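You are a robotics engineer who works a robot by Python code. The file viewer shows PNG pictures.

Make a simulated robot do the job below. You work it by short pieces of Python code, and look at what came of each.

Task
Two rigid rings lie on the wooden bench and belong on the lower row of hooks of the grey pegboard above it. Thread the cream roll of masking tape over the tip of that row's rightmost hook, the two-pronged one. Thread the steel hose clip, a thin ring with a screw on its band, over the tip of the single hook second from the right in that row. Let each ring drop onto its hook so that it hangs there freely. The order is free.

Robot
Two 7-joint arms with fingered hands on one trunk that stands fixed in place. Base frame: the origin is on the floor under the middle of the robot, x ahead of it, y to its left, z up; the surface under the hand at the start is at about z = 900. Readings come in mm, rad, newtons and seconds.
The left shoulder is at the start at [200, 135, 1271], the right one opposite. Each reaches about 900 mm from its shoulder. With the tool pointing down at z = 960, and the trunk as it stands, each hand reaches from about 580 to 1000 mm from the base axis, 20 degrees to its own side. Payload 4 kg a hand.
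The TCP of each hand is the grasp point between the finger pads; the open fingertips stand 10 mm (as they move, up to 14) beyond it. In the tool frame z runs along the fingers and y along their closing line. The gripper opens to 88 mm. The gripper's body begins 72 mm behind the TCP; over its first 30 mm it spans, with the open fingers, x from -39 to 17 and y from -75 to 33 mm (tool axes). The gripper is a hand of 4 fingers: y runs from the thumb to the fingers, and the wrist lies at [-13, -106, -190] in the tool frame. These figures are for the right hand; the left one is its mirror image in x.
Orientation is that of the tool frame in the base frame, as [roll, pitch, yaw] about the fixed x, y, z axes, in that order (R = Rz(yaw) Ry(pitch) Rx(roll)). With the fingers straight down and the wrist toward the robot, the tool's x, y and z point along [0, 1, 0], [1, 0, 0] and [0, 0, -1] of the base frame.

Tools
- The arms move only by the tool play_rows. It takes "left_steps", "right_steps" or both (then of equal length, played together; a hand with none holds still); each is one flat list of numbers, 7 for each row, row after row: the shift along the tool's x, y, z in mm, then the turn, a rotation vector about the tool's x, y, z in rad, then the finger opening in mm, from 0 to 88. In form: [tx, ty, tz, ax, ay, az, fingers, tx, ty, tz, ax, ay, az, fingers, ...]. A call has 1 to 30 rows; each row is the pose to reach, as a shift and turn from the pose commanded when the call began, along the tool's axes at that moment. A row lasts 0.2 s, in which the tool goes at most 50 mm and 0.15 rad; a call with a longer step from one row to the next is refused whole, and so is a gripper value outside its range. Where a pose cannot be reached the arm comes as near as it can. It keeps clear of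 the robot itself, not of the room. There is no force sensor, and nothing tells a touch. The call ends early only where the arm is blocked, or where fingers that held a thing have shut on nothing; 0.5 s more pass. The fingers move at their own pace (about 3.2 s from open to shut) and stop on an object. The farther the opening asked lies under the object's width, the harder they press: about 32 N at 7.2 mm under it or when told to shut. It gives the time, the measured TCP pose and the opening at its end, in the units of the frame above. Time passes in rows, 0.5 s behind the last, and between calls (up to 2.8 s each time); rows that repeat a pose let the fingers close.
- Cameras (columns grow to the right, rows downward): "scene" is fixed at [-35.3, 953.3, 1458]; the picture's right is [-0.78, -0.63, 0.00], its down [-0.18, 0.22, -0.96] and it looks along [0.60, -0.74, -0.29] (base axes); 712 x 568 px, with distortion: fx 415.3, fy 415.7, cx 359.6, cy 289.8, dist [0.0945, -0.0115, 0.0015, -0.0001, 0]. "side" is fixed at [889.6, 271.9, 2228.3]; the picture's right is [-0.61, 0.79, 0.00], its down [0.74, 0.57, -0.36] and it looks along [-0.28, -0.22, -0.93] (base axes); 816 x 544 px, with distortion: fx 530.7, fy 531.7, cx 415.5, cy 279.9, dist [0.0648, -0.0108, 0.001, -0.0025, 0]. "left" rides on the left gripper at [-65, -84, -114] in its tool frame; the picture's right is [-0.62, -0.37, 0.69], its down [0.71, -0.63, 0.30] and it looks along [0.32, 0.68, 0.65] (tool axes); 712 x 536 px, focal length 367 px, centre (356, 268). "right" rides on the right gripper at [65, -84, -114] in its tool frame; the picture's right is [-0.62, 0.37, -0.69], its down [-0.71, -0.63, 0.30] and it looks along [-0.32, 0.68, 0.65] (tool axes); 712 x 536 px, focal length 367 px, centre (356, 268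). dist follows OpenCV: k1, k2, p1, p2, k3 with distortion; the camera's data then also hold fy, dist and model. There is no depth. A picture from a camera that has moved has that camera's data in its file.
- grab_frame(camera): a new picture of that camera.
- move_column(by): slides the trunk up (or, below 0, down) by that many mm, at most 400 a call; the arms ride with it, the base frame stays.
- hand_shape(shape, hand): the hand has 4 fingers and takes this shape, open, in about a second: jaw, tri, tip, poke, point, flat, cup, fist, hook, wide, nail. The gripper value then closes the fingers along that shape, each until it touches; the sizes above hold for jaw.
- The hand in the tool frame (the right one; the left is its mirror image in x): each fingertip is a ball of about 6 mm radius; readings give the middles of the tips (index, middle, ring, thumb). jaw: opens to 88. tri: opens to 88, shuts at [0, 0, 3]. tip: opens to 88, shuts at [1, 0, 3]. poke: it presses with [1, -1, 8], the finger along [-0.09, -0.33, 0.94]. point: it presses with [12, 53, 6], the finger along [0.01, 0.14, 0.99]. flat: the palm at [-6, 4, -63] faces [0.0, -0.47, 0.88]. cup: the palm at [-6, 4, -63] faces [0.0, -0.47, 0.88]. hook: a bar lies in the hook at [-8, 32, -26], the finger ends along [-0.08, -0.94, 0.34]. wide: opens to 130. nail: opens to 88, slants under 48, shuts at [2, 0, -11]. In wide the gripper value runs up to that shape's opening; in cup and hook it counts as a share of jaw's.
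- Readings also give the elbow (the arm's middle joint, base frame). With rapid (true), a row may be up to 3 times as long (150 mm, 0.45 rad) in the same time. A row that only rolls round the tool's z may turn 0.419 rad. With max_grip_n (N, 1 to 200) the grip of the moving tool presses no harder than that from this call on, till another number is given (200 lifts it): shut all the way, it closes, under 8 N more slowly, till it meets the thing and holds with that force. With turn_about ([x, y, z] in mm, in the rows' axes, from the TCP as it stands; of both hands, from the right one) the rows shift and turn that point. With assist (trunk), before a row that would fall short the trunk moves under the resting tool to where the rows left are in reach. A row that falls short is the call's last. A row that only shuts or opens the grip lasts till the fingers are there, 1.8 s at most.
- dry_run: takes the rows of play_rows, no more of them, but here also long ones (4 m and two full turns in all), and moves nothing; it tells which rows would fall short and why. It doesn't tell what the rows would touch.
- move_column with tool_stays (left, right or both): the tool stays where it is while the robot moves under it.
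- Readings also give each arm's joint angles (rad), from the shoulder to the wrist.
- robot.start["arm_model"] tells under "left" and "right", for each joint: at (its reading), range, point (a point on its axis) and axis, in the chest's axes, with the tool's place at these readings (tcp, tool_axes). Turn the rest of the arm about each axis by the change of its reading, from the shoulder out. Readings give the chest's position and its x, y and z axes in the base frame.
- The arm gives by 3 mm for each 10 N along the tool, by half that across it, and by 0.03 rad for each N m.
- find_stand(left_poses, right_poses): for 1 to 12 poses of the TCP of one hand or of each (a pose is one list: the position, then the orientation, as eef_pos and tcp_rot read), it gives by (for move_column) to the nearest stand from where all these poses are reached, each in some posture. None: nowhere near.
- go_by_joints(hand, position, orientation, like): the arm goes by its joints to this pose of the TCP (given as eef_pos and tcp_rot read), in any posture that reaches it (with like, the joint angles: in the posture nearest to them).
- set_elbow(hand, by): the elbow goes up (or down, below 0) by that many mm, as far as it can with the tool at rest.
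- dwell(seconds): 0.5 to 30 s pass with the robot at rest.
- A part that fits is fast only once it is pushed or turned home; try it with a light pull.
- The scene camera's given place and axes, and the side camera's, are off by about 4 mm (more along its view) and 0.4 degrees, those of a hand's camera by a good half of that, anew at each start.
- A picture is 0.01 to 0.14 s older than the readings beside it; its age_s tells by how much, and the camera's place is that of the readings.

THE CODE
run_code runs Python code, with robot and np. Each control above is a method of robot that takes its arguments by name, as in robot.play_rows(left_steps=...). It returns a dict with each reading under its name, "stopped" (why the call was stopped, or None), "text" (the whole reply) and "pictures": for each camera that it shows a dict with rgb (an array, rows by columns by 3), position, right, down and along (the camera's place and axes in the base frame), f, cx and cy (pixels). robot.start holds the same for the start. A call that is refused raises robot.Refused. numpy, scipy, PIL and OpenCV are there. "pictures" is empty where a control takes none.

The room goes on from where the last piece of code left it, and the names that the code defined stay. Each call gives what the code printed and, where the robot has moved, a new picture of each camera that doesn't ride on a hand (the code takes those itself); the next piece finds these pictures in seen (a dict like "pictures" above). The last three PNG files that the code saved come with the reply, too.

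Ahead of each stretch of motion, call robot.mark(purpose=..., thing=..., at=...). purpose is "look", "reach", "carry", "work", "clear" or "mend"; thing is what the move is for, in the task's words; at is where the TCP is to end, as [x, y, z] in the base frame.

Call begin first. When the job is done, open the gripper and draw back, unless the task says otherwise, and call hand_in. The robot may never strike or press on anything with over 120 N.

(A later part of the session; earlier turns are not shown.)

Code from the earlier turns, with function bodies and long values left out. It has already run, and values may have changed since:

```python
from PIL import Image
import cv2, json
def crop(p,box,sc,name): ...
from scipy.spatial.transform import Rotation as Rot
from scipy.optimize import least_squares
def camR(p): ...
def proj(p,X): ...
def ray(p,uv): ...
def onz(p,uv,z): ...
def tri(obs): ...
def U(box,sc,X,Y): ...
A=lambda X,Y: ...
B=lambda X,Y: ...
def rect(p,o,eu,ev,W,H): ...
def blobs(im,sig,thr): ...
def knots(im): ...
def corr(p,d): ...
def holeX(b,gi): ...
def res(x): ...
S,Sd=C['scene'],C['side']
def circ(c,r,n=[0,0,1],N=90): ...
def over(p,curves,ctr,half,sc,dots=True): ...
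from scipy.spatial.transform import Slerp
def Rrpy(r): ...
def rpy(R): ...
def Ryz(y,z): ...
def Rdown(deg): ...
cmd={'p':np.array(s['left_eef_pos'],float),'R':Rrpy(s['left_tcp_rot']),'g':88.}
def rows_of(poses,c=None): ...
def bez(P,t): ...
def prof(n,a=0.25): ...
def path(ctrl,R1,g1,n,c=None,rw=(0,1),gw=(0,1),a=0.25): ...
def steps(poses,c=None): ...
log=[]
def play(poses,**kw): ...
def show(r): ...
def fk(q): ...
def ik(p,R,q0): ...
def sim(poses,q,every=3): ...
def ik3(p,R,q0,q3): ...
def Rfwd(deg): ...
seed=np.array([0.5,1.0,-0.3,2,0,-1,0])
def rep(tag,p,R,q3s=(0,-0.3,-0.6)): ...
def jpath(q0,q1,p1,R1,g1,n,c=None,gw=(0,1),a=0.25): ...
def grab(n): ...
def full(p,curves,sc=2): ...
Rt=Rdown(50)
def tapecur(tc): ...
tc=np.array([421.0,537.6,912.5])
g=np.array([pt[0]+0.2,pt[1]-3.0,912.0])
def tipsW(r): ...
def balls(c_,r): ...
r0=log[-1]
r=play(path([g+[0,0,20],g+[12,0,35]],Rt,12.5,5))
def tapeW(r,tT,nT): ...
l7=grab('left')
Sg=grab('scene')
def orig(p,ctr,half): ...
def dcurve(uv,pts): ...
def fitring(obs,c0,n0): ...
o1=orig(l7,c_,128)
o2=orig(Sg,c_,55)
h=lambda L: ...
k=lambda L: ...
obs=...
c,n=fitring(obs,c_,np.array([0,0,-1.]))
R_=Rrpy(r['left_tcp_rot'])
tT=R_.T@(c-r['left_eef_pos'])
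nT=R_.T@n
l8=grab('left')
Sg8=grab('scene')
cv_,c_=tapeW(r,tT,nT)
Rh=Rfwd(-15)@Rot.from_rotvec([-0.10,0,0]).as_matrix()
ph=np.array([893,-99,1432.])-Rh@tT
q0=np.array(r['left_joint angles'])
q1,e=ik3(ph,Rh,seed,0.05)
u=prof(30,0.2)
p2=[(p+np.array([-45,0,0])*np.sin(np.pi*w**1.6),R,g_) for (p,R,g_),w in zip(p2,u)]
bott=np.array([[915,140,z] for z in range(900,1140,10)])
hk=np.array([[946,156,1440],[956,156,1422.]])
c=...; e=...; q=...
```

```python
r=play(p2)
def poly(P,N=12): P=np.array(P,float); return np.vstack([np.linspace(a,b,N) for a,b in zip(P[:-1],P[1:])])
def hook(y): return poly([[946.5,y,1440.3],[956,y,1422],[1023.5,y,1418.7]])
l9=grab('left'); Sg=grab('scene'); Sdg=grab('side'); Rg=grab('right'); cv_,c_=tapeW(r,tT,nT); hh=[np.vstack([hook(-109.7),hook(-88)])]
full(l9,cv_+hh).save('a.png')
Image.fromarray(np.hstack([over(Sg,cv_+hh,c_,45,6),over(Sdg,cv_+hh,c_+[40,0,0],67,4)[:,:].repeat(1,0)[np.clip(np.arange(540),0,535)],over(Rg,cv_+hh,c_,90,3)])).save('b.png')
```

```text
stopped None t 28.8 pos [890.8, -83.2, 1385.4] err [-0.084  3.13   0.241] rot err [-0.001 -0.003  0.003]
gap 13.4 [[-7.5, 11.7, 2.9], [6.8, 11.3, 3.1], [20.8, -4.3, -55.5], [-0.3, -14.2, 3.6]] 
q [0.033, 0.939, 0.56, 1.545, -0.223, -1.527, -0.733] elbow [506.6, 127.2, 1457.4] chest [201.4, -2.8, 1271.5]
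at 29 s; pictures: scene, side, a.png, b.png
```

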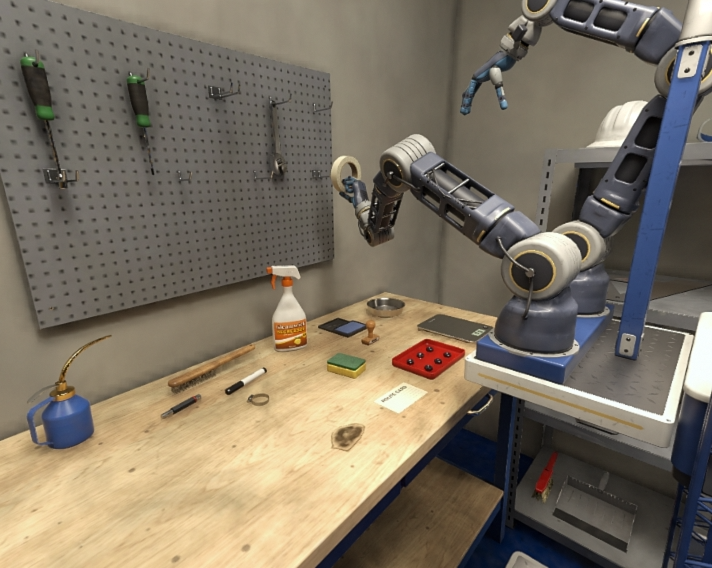

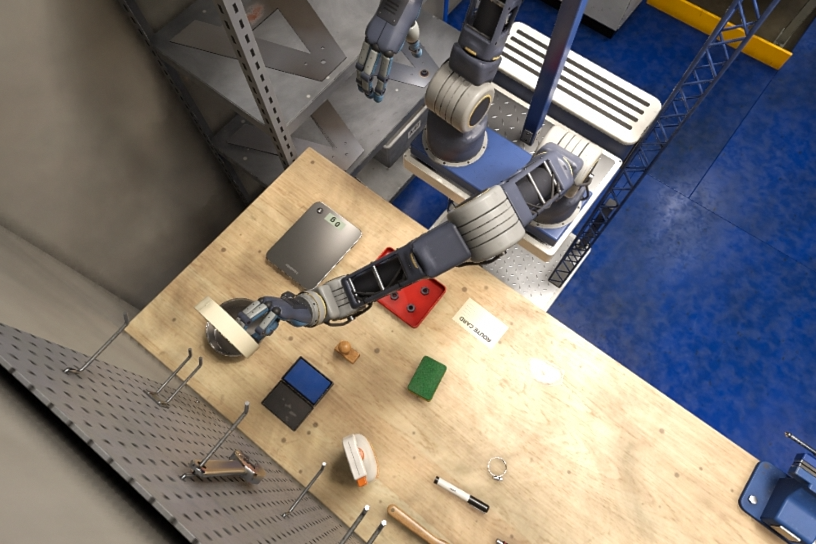

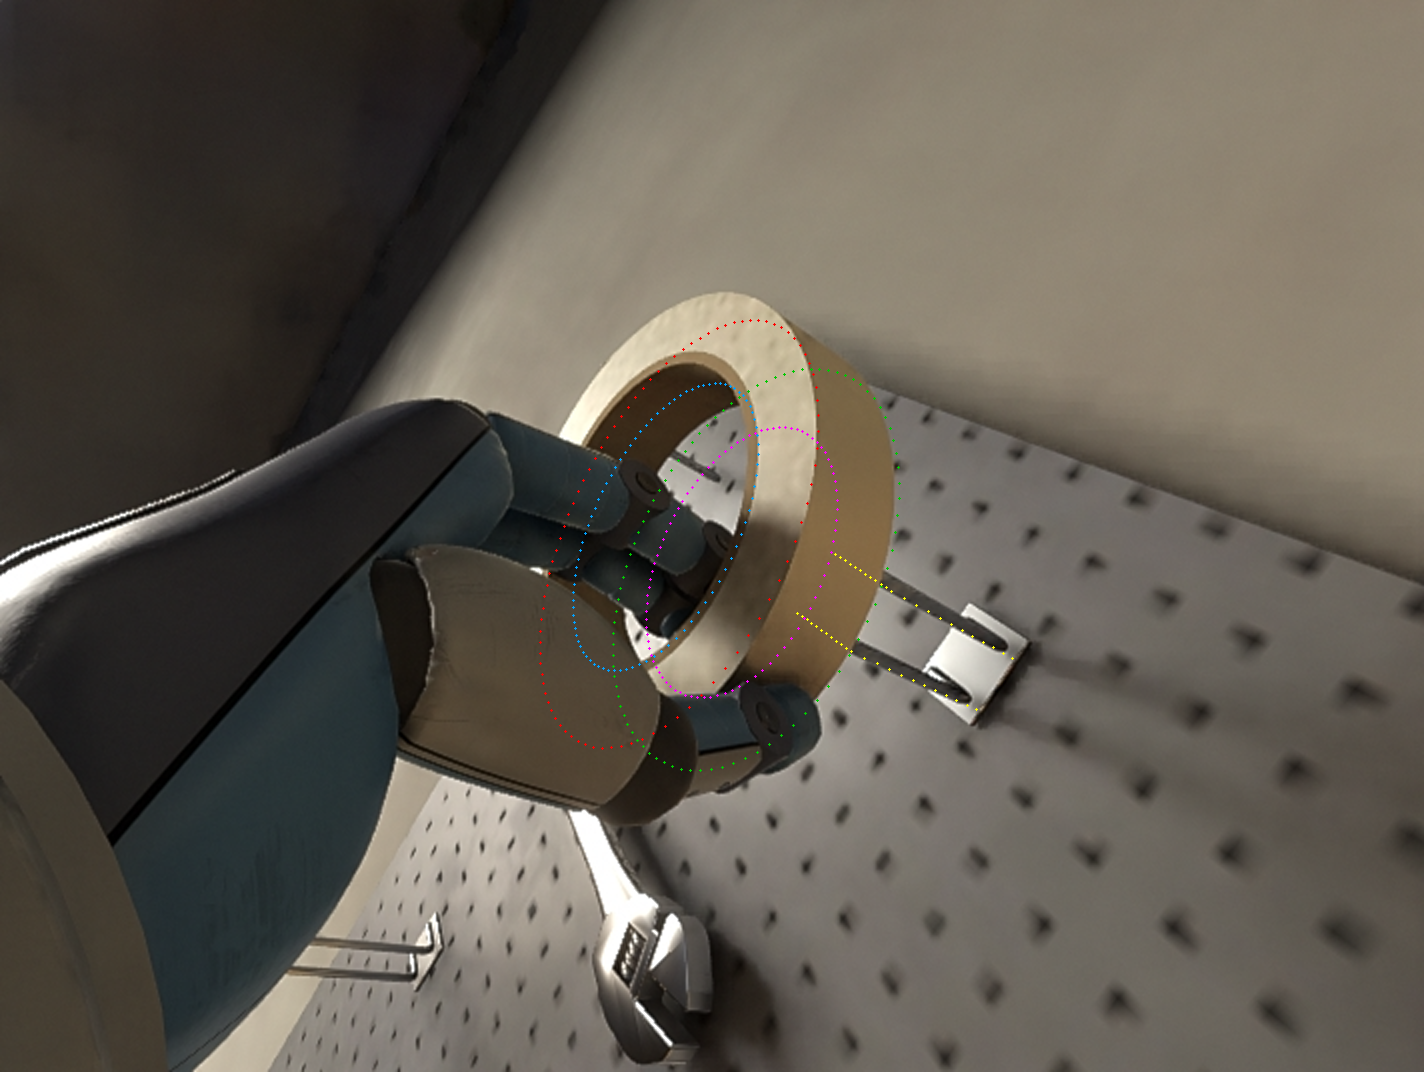

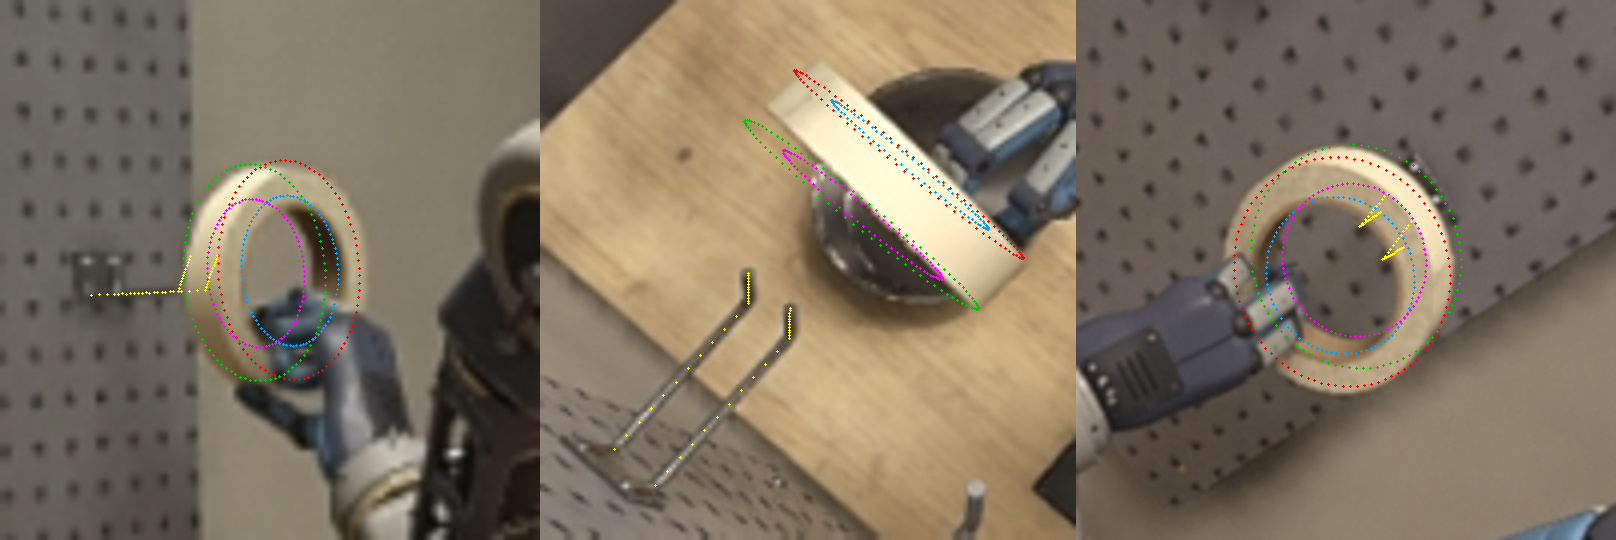

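```python
h=lambda L:np.array(L)/2; o2=orig(Rg,c_,90); k=lambda L:o2+(np.array(L)-[1076,0])/3
obs=[(l9,-12.5,55.5,h([(727,292),(680,305),(620,355),(575,410),(790,322),(815,390),(815,480),(795,560),(765,635),(735,680)])),
(l9,-12.5,38,h([(697,363),(650,384),(605,425),(735,390),(750,450),(742,520),(710,595),(670,645)])),
(l9,12.5,55.5,h([(885,420),(894,490),(883,570),(855,645),(825,690)])),
(Rg,-12.5,55.5,k([(1226,250),(1340,393),(1400,375)])),(Rg,12.5,55.5,k([(1340,145),(1400,163),(1445,215)]))]
c,n=fitring(obs,c_,np.array([1,0,0.])); print(c,n)
R_=Rrpy(r['left_tcp_rot']); tT=R_.T@(c-r['left_eef_pos']); nT=R_.T@n; print(tT,nT)
for t in np.array(r['left_fingertips']): d=t-tT; print('axial',d@nT,'radial',np.linalg.norm(d-nT*(d@nT)))
def trio(cvs,ctr,name,k=1):
    ims_=[over(grab(n_),cvs,ctr,int(h_/k),int(np.ceil(s_*k))) for n_,h_,s_ in (('scene',45,6),('side',67,4),('right',67,4))]
    Image.fromarray(np.hstack([cv2.resize(i,(540,540),interpolation=cv2.INTER_AREA) for i in ims_])).save(name)
cv_,c_=tapeW(r,tT,nT); trio(cv_+hh,c_+[40,0,0],'a.png')
```

```text
rms 1.2329118112130812
[ 886.431  -97.534 1431.537] [ 0.995 -0.079  0.064]
[-1.925 48.468  0.548] [-0.064 -0.019  0.998]
axial 3.393421309653088 radial 37.10763105743748
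axial 2.687244113489743 radial 38.16908123584475
axial -56.383989228961624 radial 57.12337946700099
axial 4.118308511550716 radial 62.62800730467165
at 29 s; pictures: a.png
```

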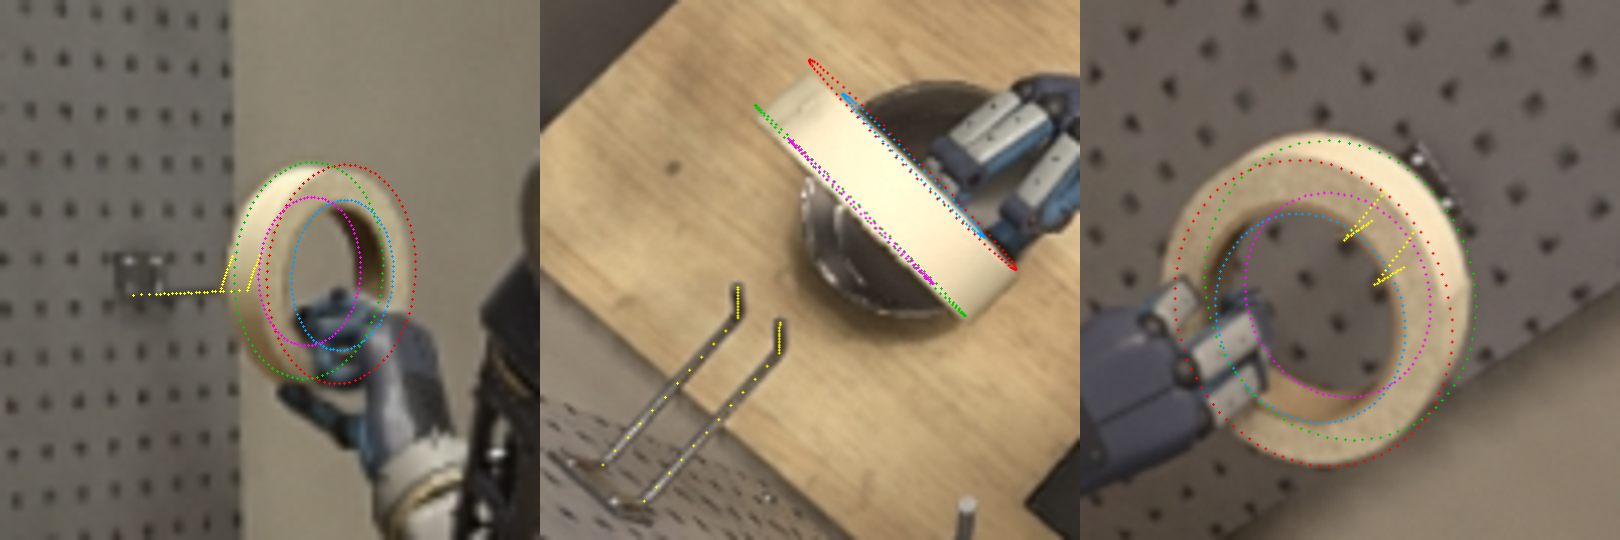

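```python
nw=np.array([1,0,-0.02]); nw/=np.linalg.norm(nw)
dR=Rot.from_rotvec(np.cross(n,nw)).as_matrix(); Rh2=dR@cmd['R']
off=np.array(r['left_eef_pos'])-cmd['p']+[0,1.0,0]
T=lambda x,z:np.array([x,-98.9,z])-dR@R_@tT-off
from scipy.interpolate import PchipInterpolator
def via(pts,R1,g1,n,c=None,rw=(0,1),gw=(0,1),a=0.25):
    c=c or cmd; P=np.array([c['p']]+list(pts),float); L=np.r_[0,np.cumsum(np.linalg.norm(np.diff(P,axis=0),axis=1))]
    f=PchipInterpolator(L/L[-1],P); sl=Slerp([0,1],Rot.from_matrix([c['R'],R1])); out=[]
    for i,u in enumerate(prof(n,a)):
        w=np.clip((u-rw[0])/(rw[1]-rw[0]),0,1); k=np.clip(((i+1)/n-gw[0])/(gw[1]-gw[0]),0,1)
        out.append((f(min(u,1)),sl(w).as_matrix(),c['g']+(g1-c['g'])*k))
    return out
p3=via([T(922,1417.5),T(962,1416.5),T(984,1405),T(991,1390.5)],Rh2,12.5,14,rw=(0,0.3))
for p,R,_ in p3: print((p+R@tT+off).round(1))
d=robot.dry_run(left_steps=rows_of(p3))['text']; print(d)
if d.startswith('every row'): r=play(p3)
cv_,c_=tapeW(r,tT,nT); print(c_); trio(cv_+hh,c_,'a.png'); l10=grab('left'); full(l10,cv_+hh).save('b.png')
```

```text
[ 888.1  -96.7 1430.6]
[ 892.8  -97.2 1427.9]
[ 900.8  -97.9 1423.7]
[ 912.3  -98.7 1419.1]
[ 923.9  -98.9 1417.4]
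[ 934.7  -98.9 1417.1]
[ 945.8  -98.9 1417. ]
[ 956.8  -98.9 1416.7]
[ 967.2  -98.9 1415.5]
[ 977.6  -98.9 1410.4]
[ 985.3  -98.9 1403.5]
[ 989.   -98.9 1396.9]
[ 990.6  -98.9 1392.1]
[ 991.1  -98.9 1390.5]
every row is in reach
left fingertips at the last pose, as now bent (base frame): [[993.0, -96.0, 1352.0], [992.0, -82.0, 1356.0], [934.0, -67.0, 1344.0], [993.0, -82.0, 1330.0]]
stopped None t 32.1 pos [990.8, -86.5, 1343.8] err [ 0.39   1.977 -0.19 ] rot err [ 0.001  0.005 -0.004]
gap 12.2 [[-6.7, 12.5, 4.0], [6.1, 12.3, 2.8], [20.8, -5.4, -50.0], [-0.3, -14.2, 3.6]] 
q [-0.073, 1.183, 0.511, 1.04, -0.18, -1.229, -0.73] elbow [542.6, 90.5, 1376.6] chest [201.5, -2.8, 1271.6]
[ 991.719 -101.118 1390.045]
at 32 s; pictures: scene, side, a.png, b.png
```

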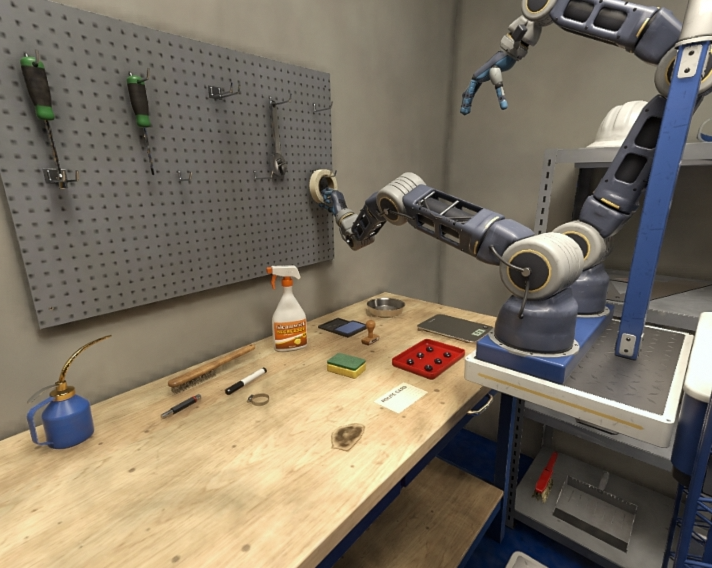

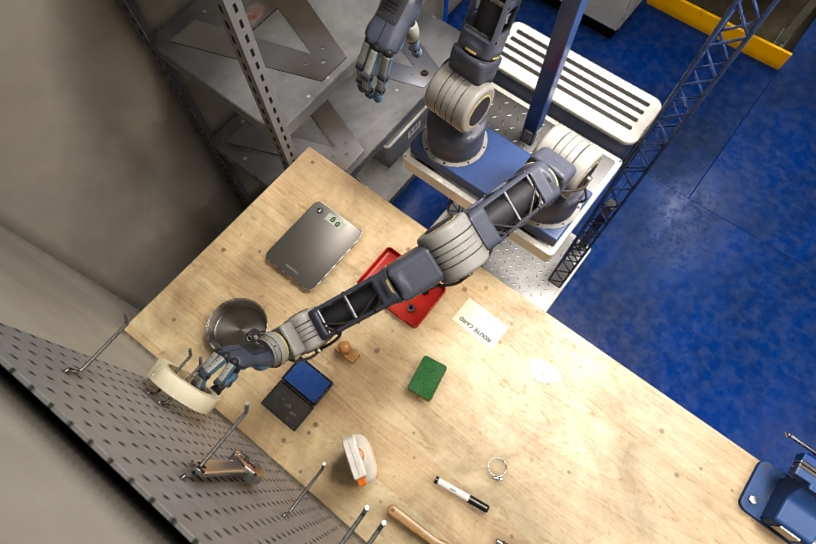

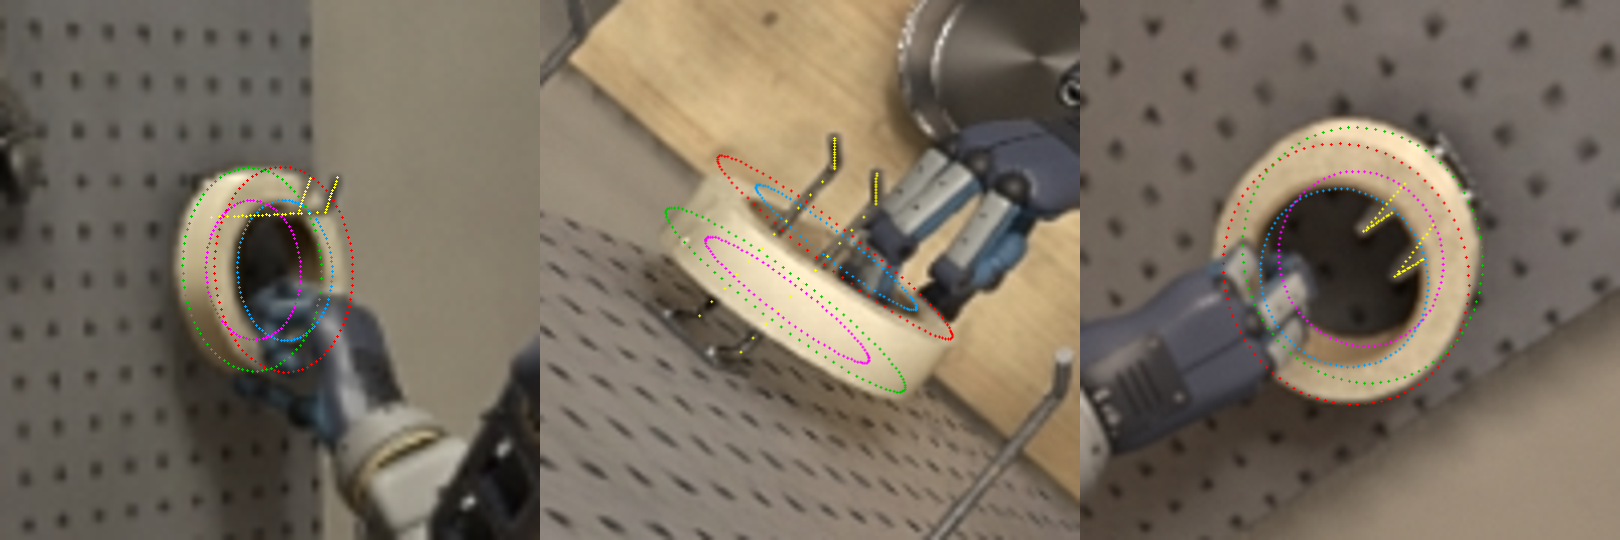

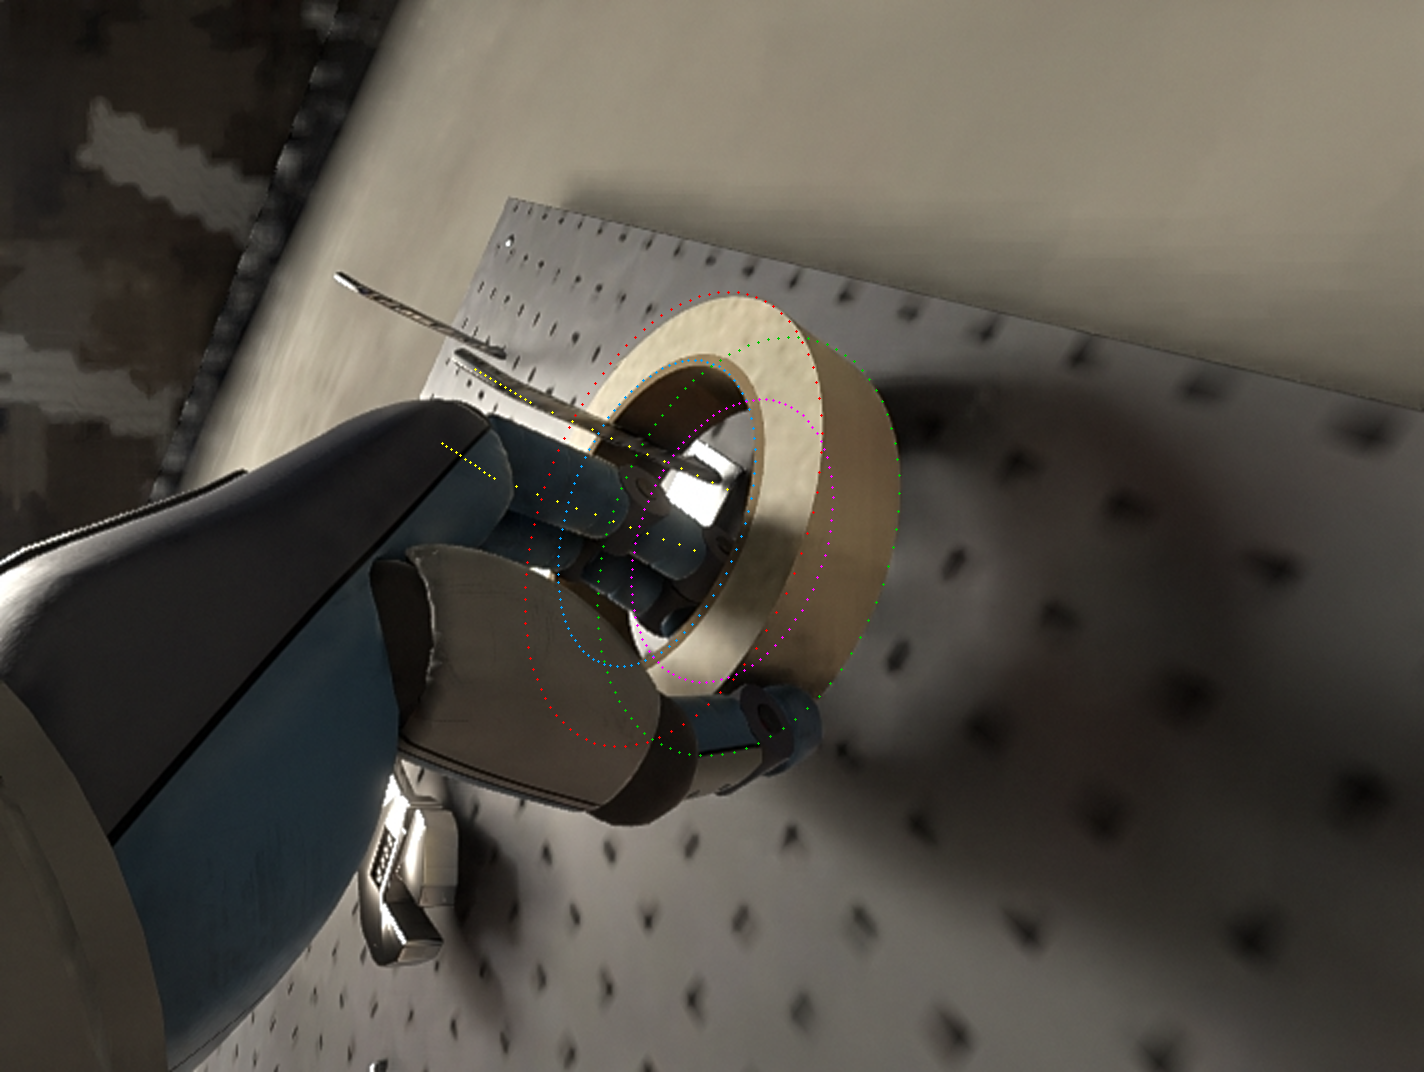

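```python
c0=cmd['p'].copy(); end=c0+[-90,8,-6]
robot.mark(purpose='clear',thing='cream roll of masking tape',at=[float(v) for v in end])
p4=[(c0,Rh2,44)]+path([c0+[-20,0,-4],c0+[-60,0,-4],end],Rh2,44,7,c={'p':c0,'R':Rh2,'g':44},a=0.35)
r=play(p4[:1])
if r['left_finger_gap']>36: r=play(p4[1:])
cH=np.array([993,-98.9,1386.]); nH=np.array([1,0,-0.03])
cvH=[circ(cH-12.5*nH,55.5,nH),circ(cH-12.5*nH,38,nH)]
trio(cvH+hh,cH,'a.png'); l11=grab('left'); full(l11,[]).save('b.png')
```

```text
stopped None t 33.5 pos [990.8, -86.4, 1343.5] err [ 0.39   2.077 -0.49 ] rot err [-0.002  0.005 -0.003]
gap 44.1 [[-7.4, 28.1, 2.1], [7.2, 28.0, 4.4], [20.3, -6.3, -46.3], [-0.1, -29.2, 2.8]] 
q [-0.072, 1.183, 0.513, 1.04, -0.18, -1.229, -0.73] elbow [542.6, 90.5, 1376.6] chest [201.5, -2.8, 1271.5]
stopped None t 35.4 pos [900.9, -77.3, 1338.0] err [0.49  3.177 0.01 ] rot err [-0.002  0.005 -0.001]
gap 44.1 [[-7.4, 28.1, 2.1], [7.2, 28.0, 4.4], [20.3, -6.3, -46.3], [-0.1, -29.2, 2.8]] 
q [0.021, 0.998, 0.562, 1.545, -0.145, -1.525, -0.792] elbow [519.3, 124.6, 1440.0] chest [201.4, -2.8, 1271.6]
at 35 s; pictures: scene, side, a.png, b.png
```

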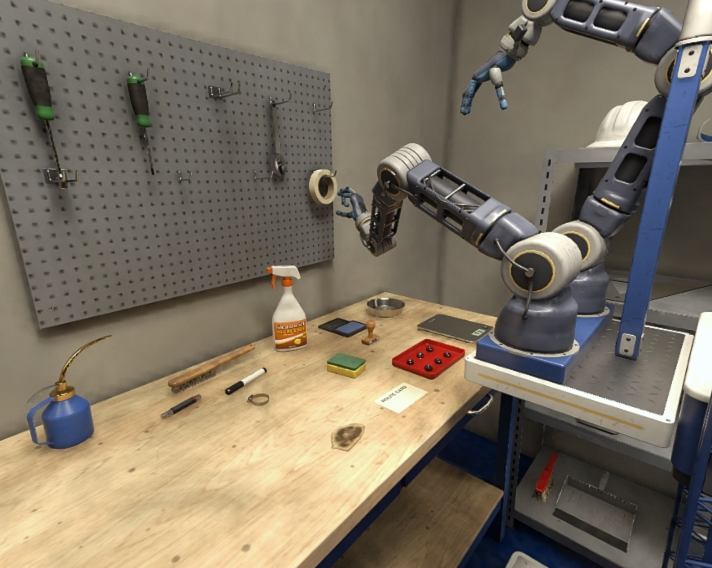

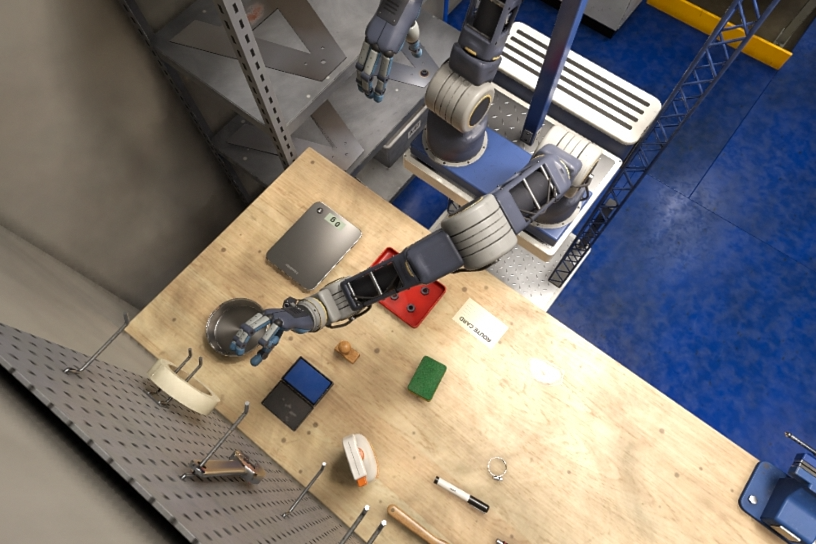

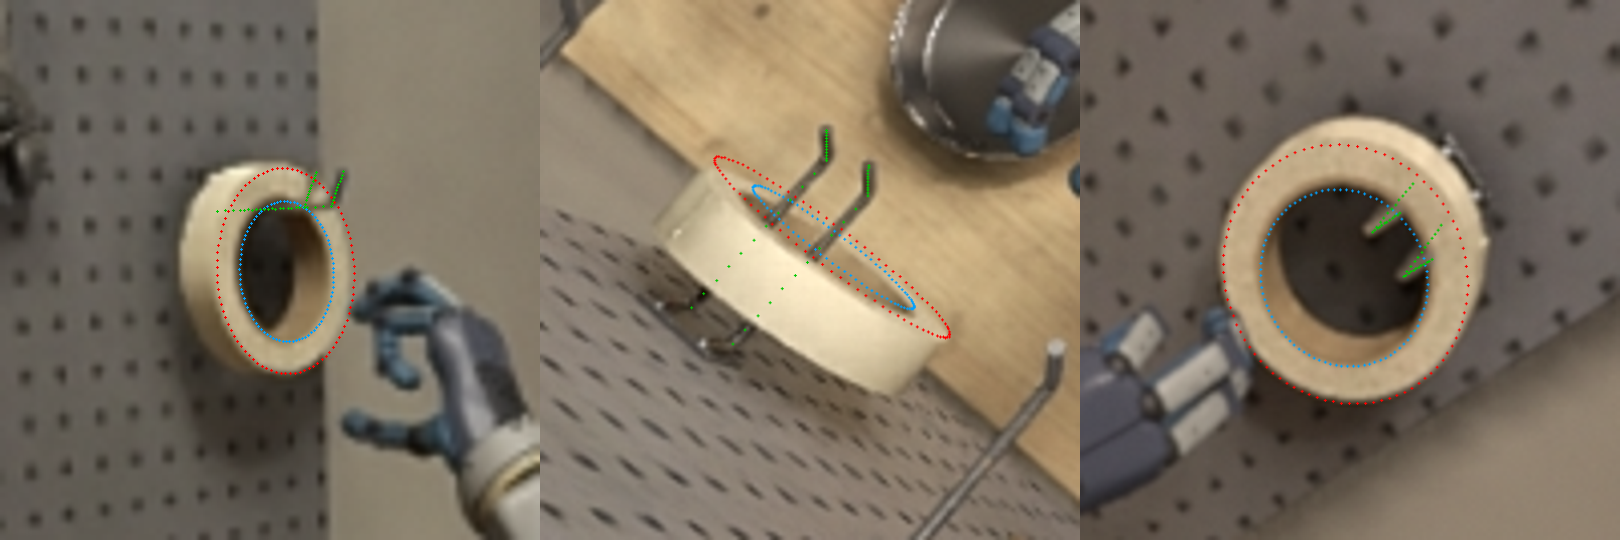

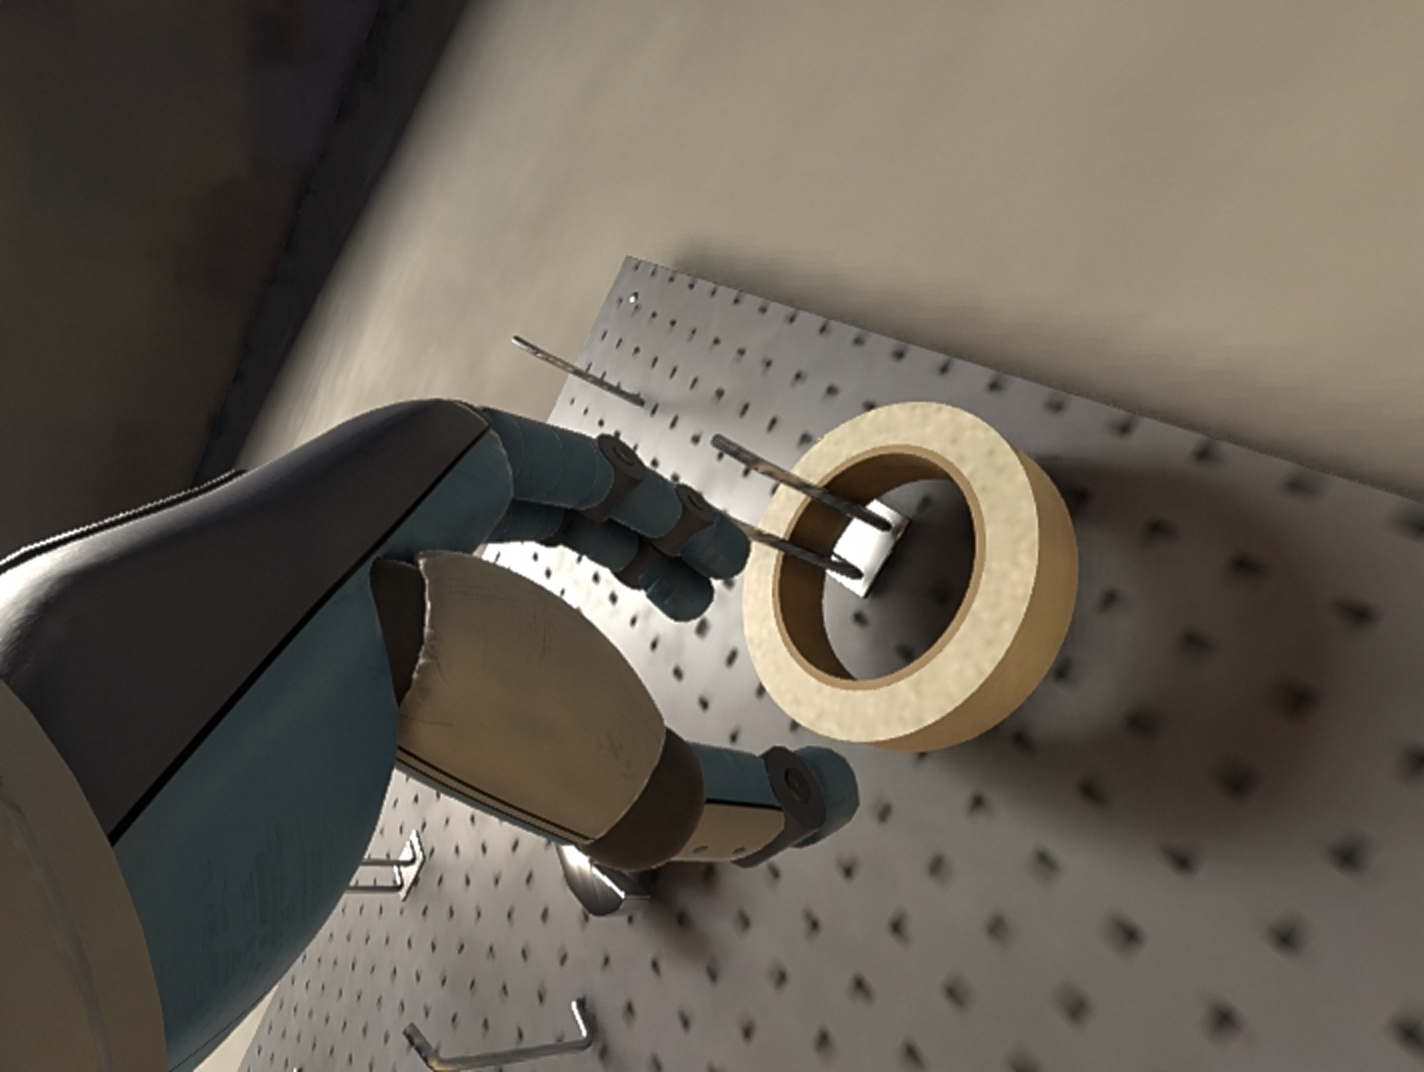

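```python
print('single tip',tri([(S,A(677,668)),(Sd,B(1136,695)),(l11,np.array([409,1029])/2)]))
print('single bend',tri([(S,A(667,708)),(Sd,B(1128,722)),(l11,np.array([438,1067])/2)]))
print('single root',tri([(S,A(574,712)),(Sd,B(1000,892)),(l11,np.array([587,1043])/2)]))
cc=np.array([741.8,402.4,904.3]); Rc=Rdown(-32); pre=np.array([cc[0],cc[1]-2,950.])
q0=np.array(r['left_joint angles']); q1,e=ik3(pre,Rc,np.array([0.6,1.2,0.2,1.4,-1.5,-0.7,0.5]),0.4); print(q1,e)
p5=path([[800,20,1320],[735,400,1130],pre],Rc,58,24,rw=(0.03,.92),gw=(.3,.8)); print(steps(p5))
q=q0
for p,R,g_ in p5[1::2]:
    q,e=ik3(p,R,q,0.45); pts=p+np.array([[0,45,10],[0,-45,10],[-65,-84,-114],[13,-106,-190]])@R.T
    print(p.round(),R[:,2].round(2),'bottle',round(np.linalg.norm(pts[:,None]-bott,axis=2).min()),q.round(2),round(e,1))
print(robot.dry_run(left_steps=rows_of(p5))['text'])
```

```text
single tip (array([ 944.109,  156.88 , 1443.44 ]), array([-0.117, -1.122,  1.542, -0.821,  1.004,  0.014]))
single bend (array([ 952.975,  158.287, 1426.633]), array([-0.44 , -1.601,  1.897, -1.136,  1.232,  0.034]))
single root (array([1021.962,  158.391, 1423.21 ]), array([-0.052, -1.569,  0.502, -0.374,  0.565,  0.217]))
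[ 0.862  1.224  0.4    1.325 -2.608 -0.499  1.373] 5.180489738774691e-13
(np.float64(37.512741541926445), 0.10064860639791283)
[ 892.  -71. 1336.] [1.   0.05 0.01] bottle 257 [-0.04  0.96  0.45  1.57 -0.09 -1.56 -0.72] 0.0
[ 871.  -42. 1327.] [ 1.    0.04 -0.07] bottle 231 [ 0.03  0.88  0.45  1.74 -0.08 -1.56 -0.68] 0.0
[ 844.   11. 1307.] [ 0.97  0.02 -0.23] bottle 190 [ 0.16  0.76  0.45  1.95 -0.12 -1.46 -0.59] 0.0
[ 818.   74. 1277.] [ 0.91 -0.01 -0.41] bottle 156 [ 0.34  0.67  0.45  2.09 -0.24 -1.29 -0.48] 0.0
[ 798.  138. 1242.] [ 0.81 -0.03 -0.58] bottle 152 [ 0.52  0.63  0.45  2.13 -0.43 -1.08 -0.35] 0.0
[ 780.  200. 1203.] [ 0.68 -0.04 -0.73] bottle 142 [ 0.68  0.64  0.45  2.09 -0.68 -0.85 -0.19] 0.0
[ 766.  259. 1160.] [ 0.52 -0.04 -0.85] bottle 154 [ 0.8   0.71  0.45  1.98 -1.02 -0.64  0.05] 0.0
[ 754.  314. 1111.] [ 0.34 -0.03 -0.94] bottle 194 [ 0.88  0.81  0.45  1.82 -1.52 -0.48  0.46] 0.0
[ 746.  362. 1054.] [ 0.15 -0.02 -0.99] bottle 238 [ 0.9   0.96  0.45  1.61 -2.21 -0.43  1.07] 0.0
[742. 391. 999.] [ 0.  0. -1.] bottle 265 [ 0.89  1.12  0.45  1.4  -2.69 -0.5   1.48] 0.0
[741. 400. 962.] [ 0.  0. -1.] bottle 272 [ 0.89  1.21  0.45  1.34 -2.7  -0.49  1.45] 0.0
[742. 400. 950.] [ 0.  0. -1.] bottle 272 [ 0.89  1.24  0.45  1.33 -2.7  -0.48  1.43] 0.0
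every row is in reach
left fingertips at the last pose, as now bent (base frame): [[761.0, 382.0, 946.0], [769.0, 394.0, 945.0], [747.0, 424.0, 996.0], [717.0, 418.0, 946.0]]
at 35 s; pictures: scene, side
```

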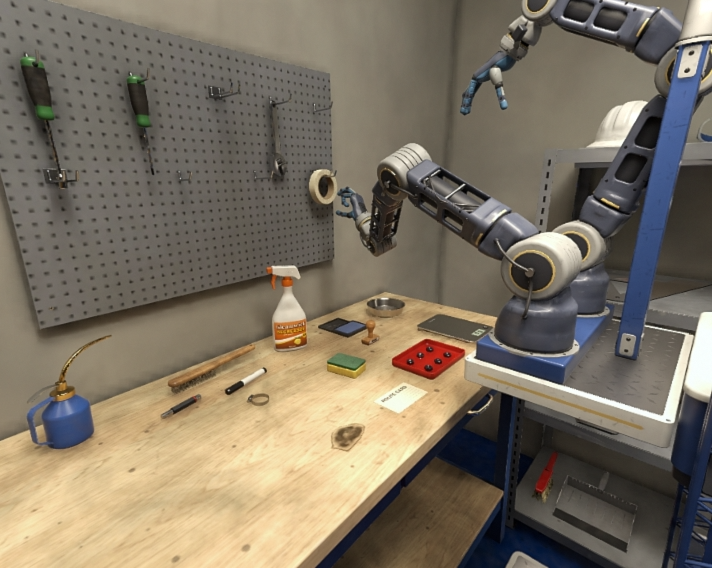

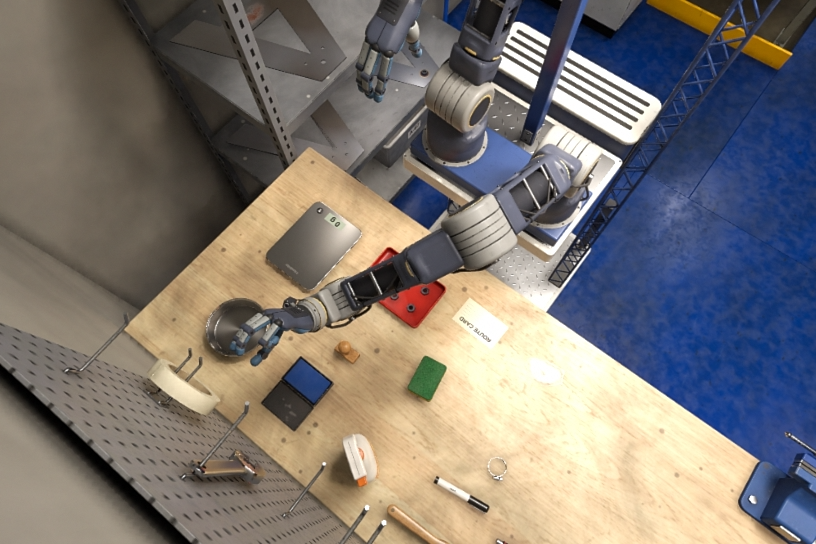

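```python
Rk=Rfwd(90)
gc=np.array([cc[0],cc[1],910.])
p6=path([[742,400,1100],[760,200,1400],[905,156,1434]],Rk,36,26,c={'p':gc,'R':Rc,'g':36},rw=(.06,.95)); print(steps(p6,{'p':gc,'R':Rc,'g':36}))
chain=p5[1::2]+[(gc,Rc,58)]+p6[1::2]+[(np.array([980,156,1406.]),Rk,36)]
d=robot.dry_run(left_steps=rows_of(chain))['text']; print(d)
if d.startswith('every row'):
    robot.mark(purpose='reach',thing='steel hose clip',at=[float(v) for v in gc])
    r=play(p5)
    def clipcur(c,n=np.array([0,0,-1.])): return [circ(c-4.3*n,21,n,60),circ(c+4.3*n,21,n,60)]
    l12=grab('left'); Sg=grab('scene')
    Image.fromarray(np.hstack([over(l12,clipcur(cc)+balls(l12,r),cc,128,4),over(Sg,clipcur(cc)+balls(Sg,r),cc+[0,0,30],64,8)[:,212:812]])).save('a.png')
```

```text
(np.float64(32.52771962953869), 0.1404188035604721)
every row is in reach
left fingertips at the last pose, as now bent (base frame): [[982.0, 187.0, 1412.0], [983.0, 187.0, 1398.0], [932.0, 153.0, 1384.0], [982.0, 130.0, 1405.0]]
stopped None t 41.2 pos [741.8, 401.9, 948.5] err [ 0.   1.5 -1.5] rot err [-0.    -0.004  0.004]
gap 57.8 [[-8.0, 34.0, 4.0], [7.2, 33.6, 3.2], [20.3, -6.3, -46.3], [0.4, -35.1, 2.9]] 
q [0.66, 1.187, 0.045, 1.319, -2.098, -0.661, 1.079] elbow [477.5, 346.1, 1369.0] chest [201.4, -2.4, 1271.1]
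at 41 s; pictures: scene, side, a.png
```

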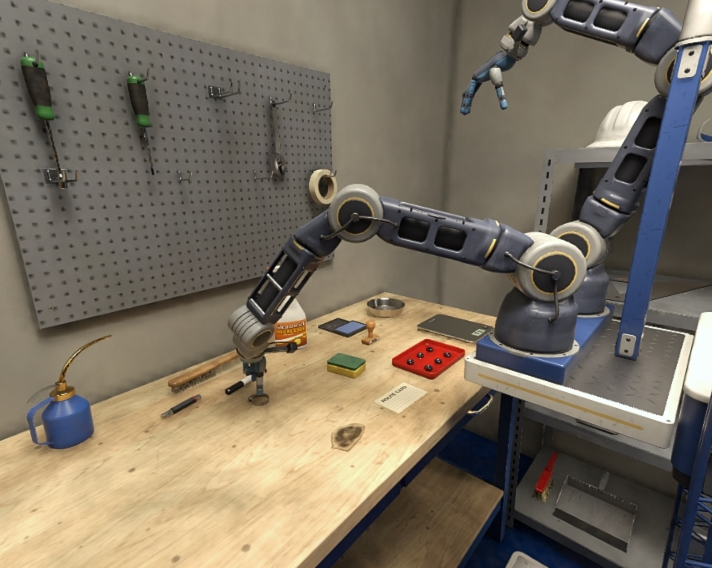

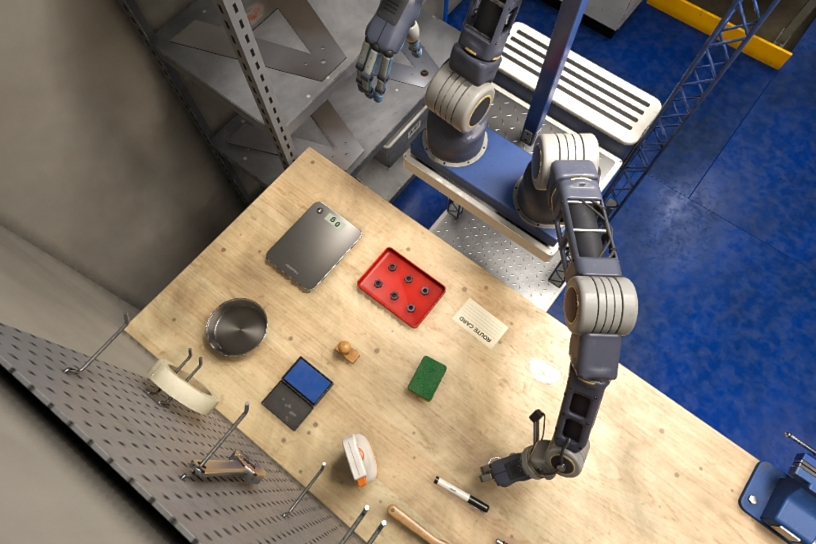

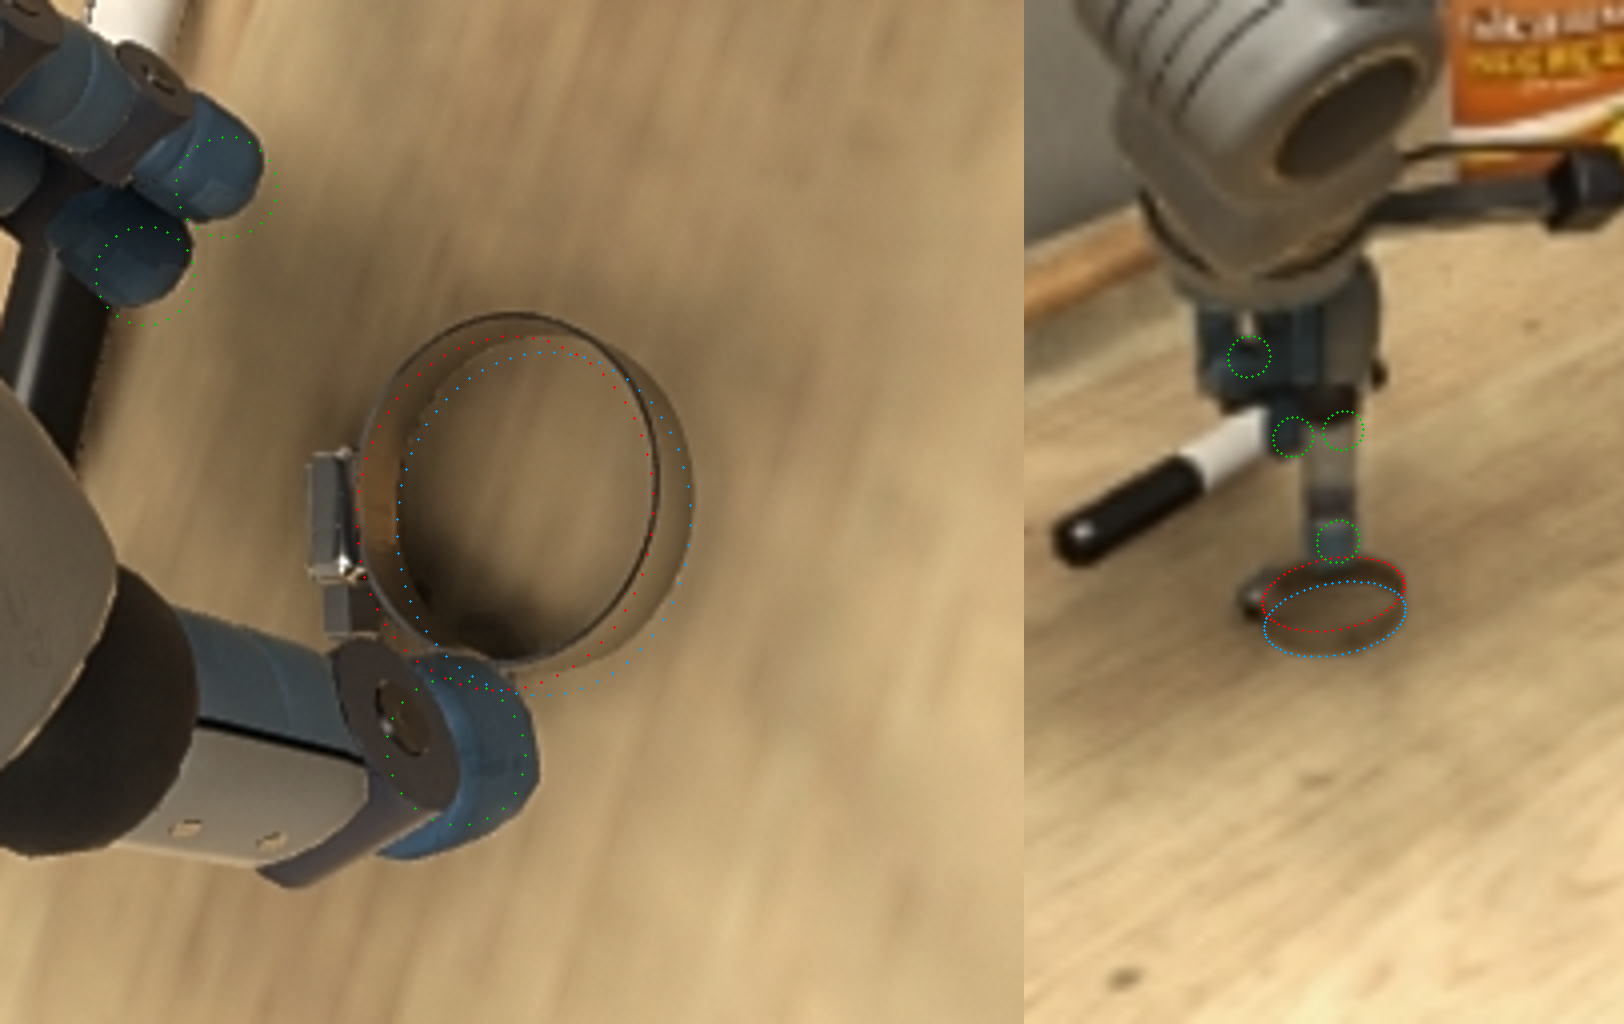

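```python
o1=orig(l12,cc,128); h=lambda L:o1+np.array(L)/4
top=h([(515,314),(450,330),(400,374),(367,430),(356,500),(368,565),(410,625),(530,660),(590,625),(635,565),(657,485),(645,405),(600,343),(560,321)])
bot=h([(697,490),(685,420),(650,367),(685,565),(640,630),(590,664),(400,480),(420,405),(470,355),(540,334),(402,560)])
def f(x):
    c=np.array([x[0],x[1],900.]); return np.r_[dcurve(proj(l12,circ(c+[0,0,x[3]],x[2])),top),dcurve(proj(l12,circ(c,x[2])),bot)]
s1=least_squares(f,[742,402,21,9]); print(s1.x,s1.fun.std())
R_=Rrpy(r['left_tcp_rot']); print('tool',R_.T@(np.r_[s1.x[:2],904.5]-r['left_eef_pos']))
for uv in h([(330,455),(330,575),(340,635)]):
    X=onz(l12,uv,908)-np.r_[s1.x[:2],908]; print(X,np.degrees(np.arctan2(X[1],X[0])),R_.T@X)
```

```text
[742.465 399.508  21.265   9.043] 0.6801659476407235
tool [-1.77   1.667 44.003]
[27.043  5.056  0.   ] 10.589609423570618 [18.543 20.323  0.11 ]
[20.369 19.386  0.   ] 43.58327051188747 [27.208  7.102  0.08 ]
[15.655 25.589  0.   ] 58.54155587973395 [29.998 -0.172  0.059]
at 41 s; pictures: none, as the robot has not moved
```

```python
Rc=Rdown(-37); g=np.array([742.3,400.3-1.5,910.8])
r=play(path([[g[0],g[1],930],g],Rc,54,5,a=0.4),max_grip_n=4)
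cc2=np.array([742.4,399.7,904.5])
l13=grab('left'); Sg=grab('scene')
Image.fromarray(np.hstack([over(l13,clipcur(cc2)+balls(l13,r),cc2,102,5),over(Sg,clipcur(cc)+balls(Sg,r),cc+[0,0,30],51,10)[:,212:812]])).save('a.png')
```

```text
stopped None t 42.6 pos [741.2, 399.2, 910.0] err [-1.1  0.4 -0.8] rot err [0.003 0.001 0.002]
gap 53.1 [[-7.5, 33.1, 3.7], [7.6, 32.4, 2.6], [20.7, -5.6, -45.7], [0.2, -31.5, 3.1]] 
q [0.651, 1.292, 0.03, 1.215, -2.129, -0.712, 1.033] elbow [484.3, 350.4, 1334.6] chest [201.3, -2.4, 1271.2]
at 43 s; pictures: scene, side, a.png
```

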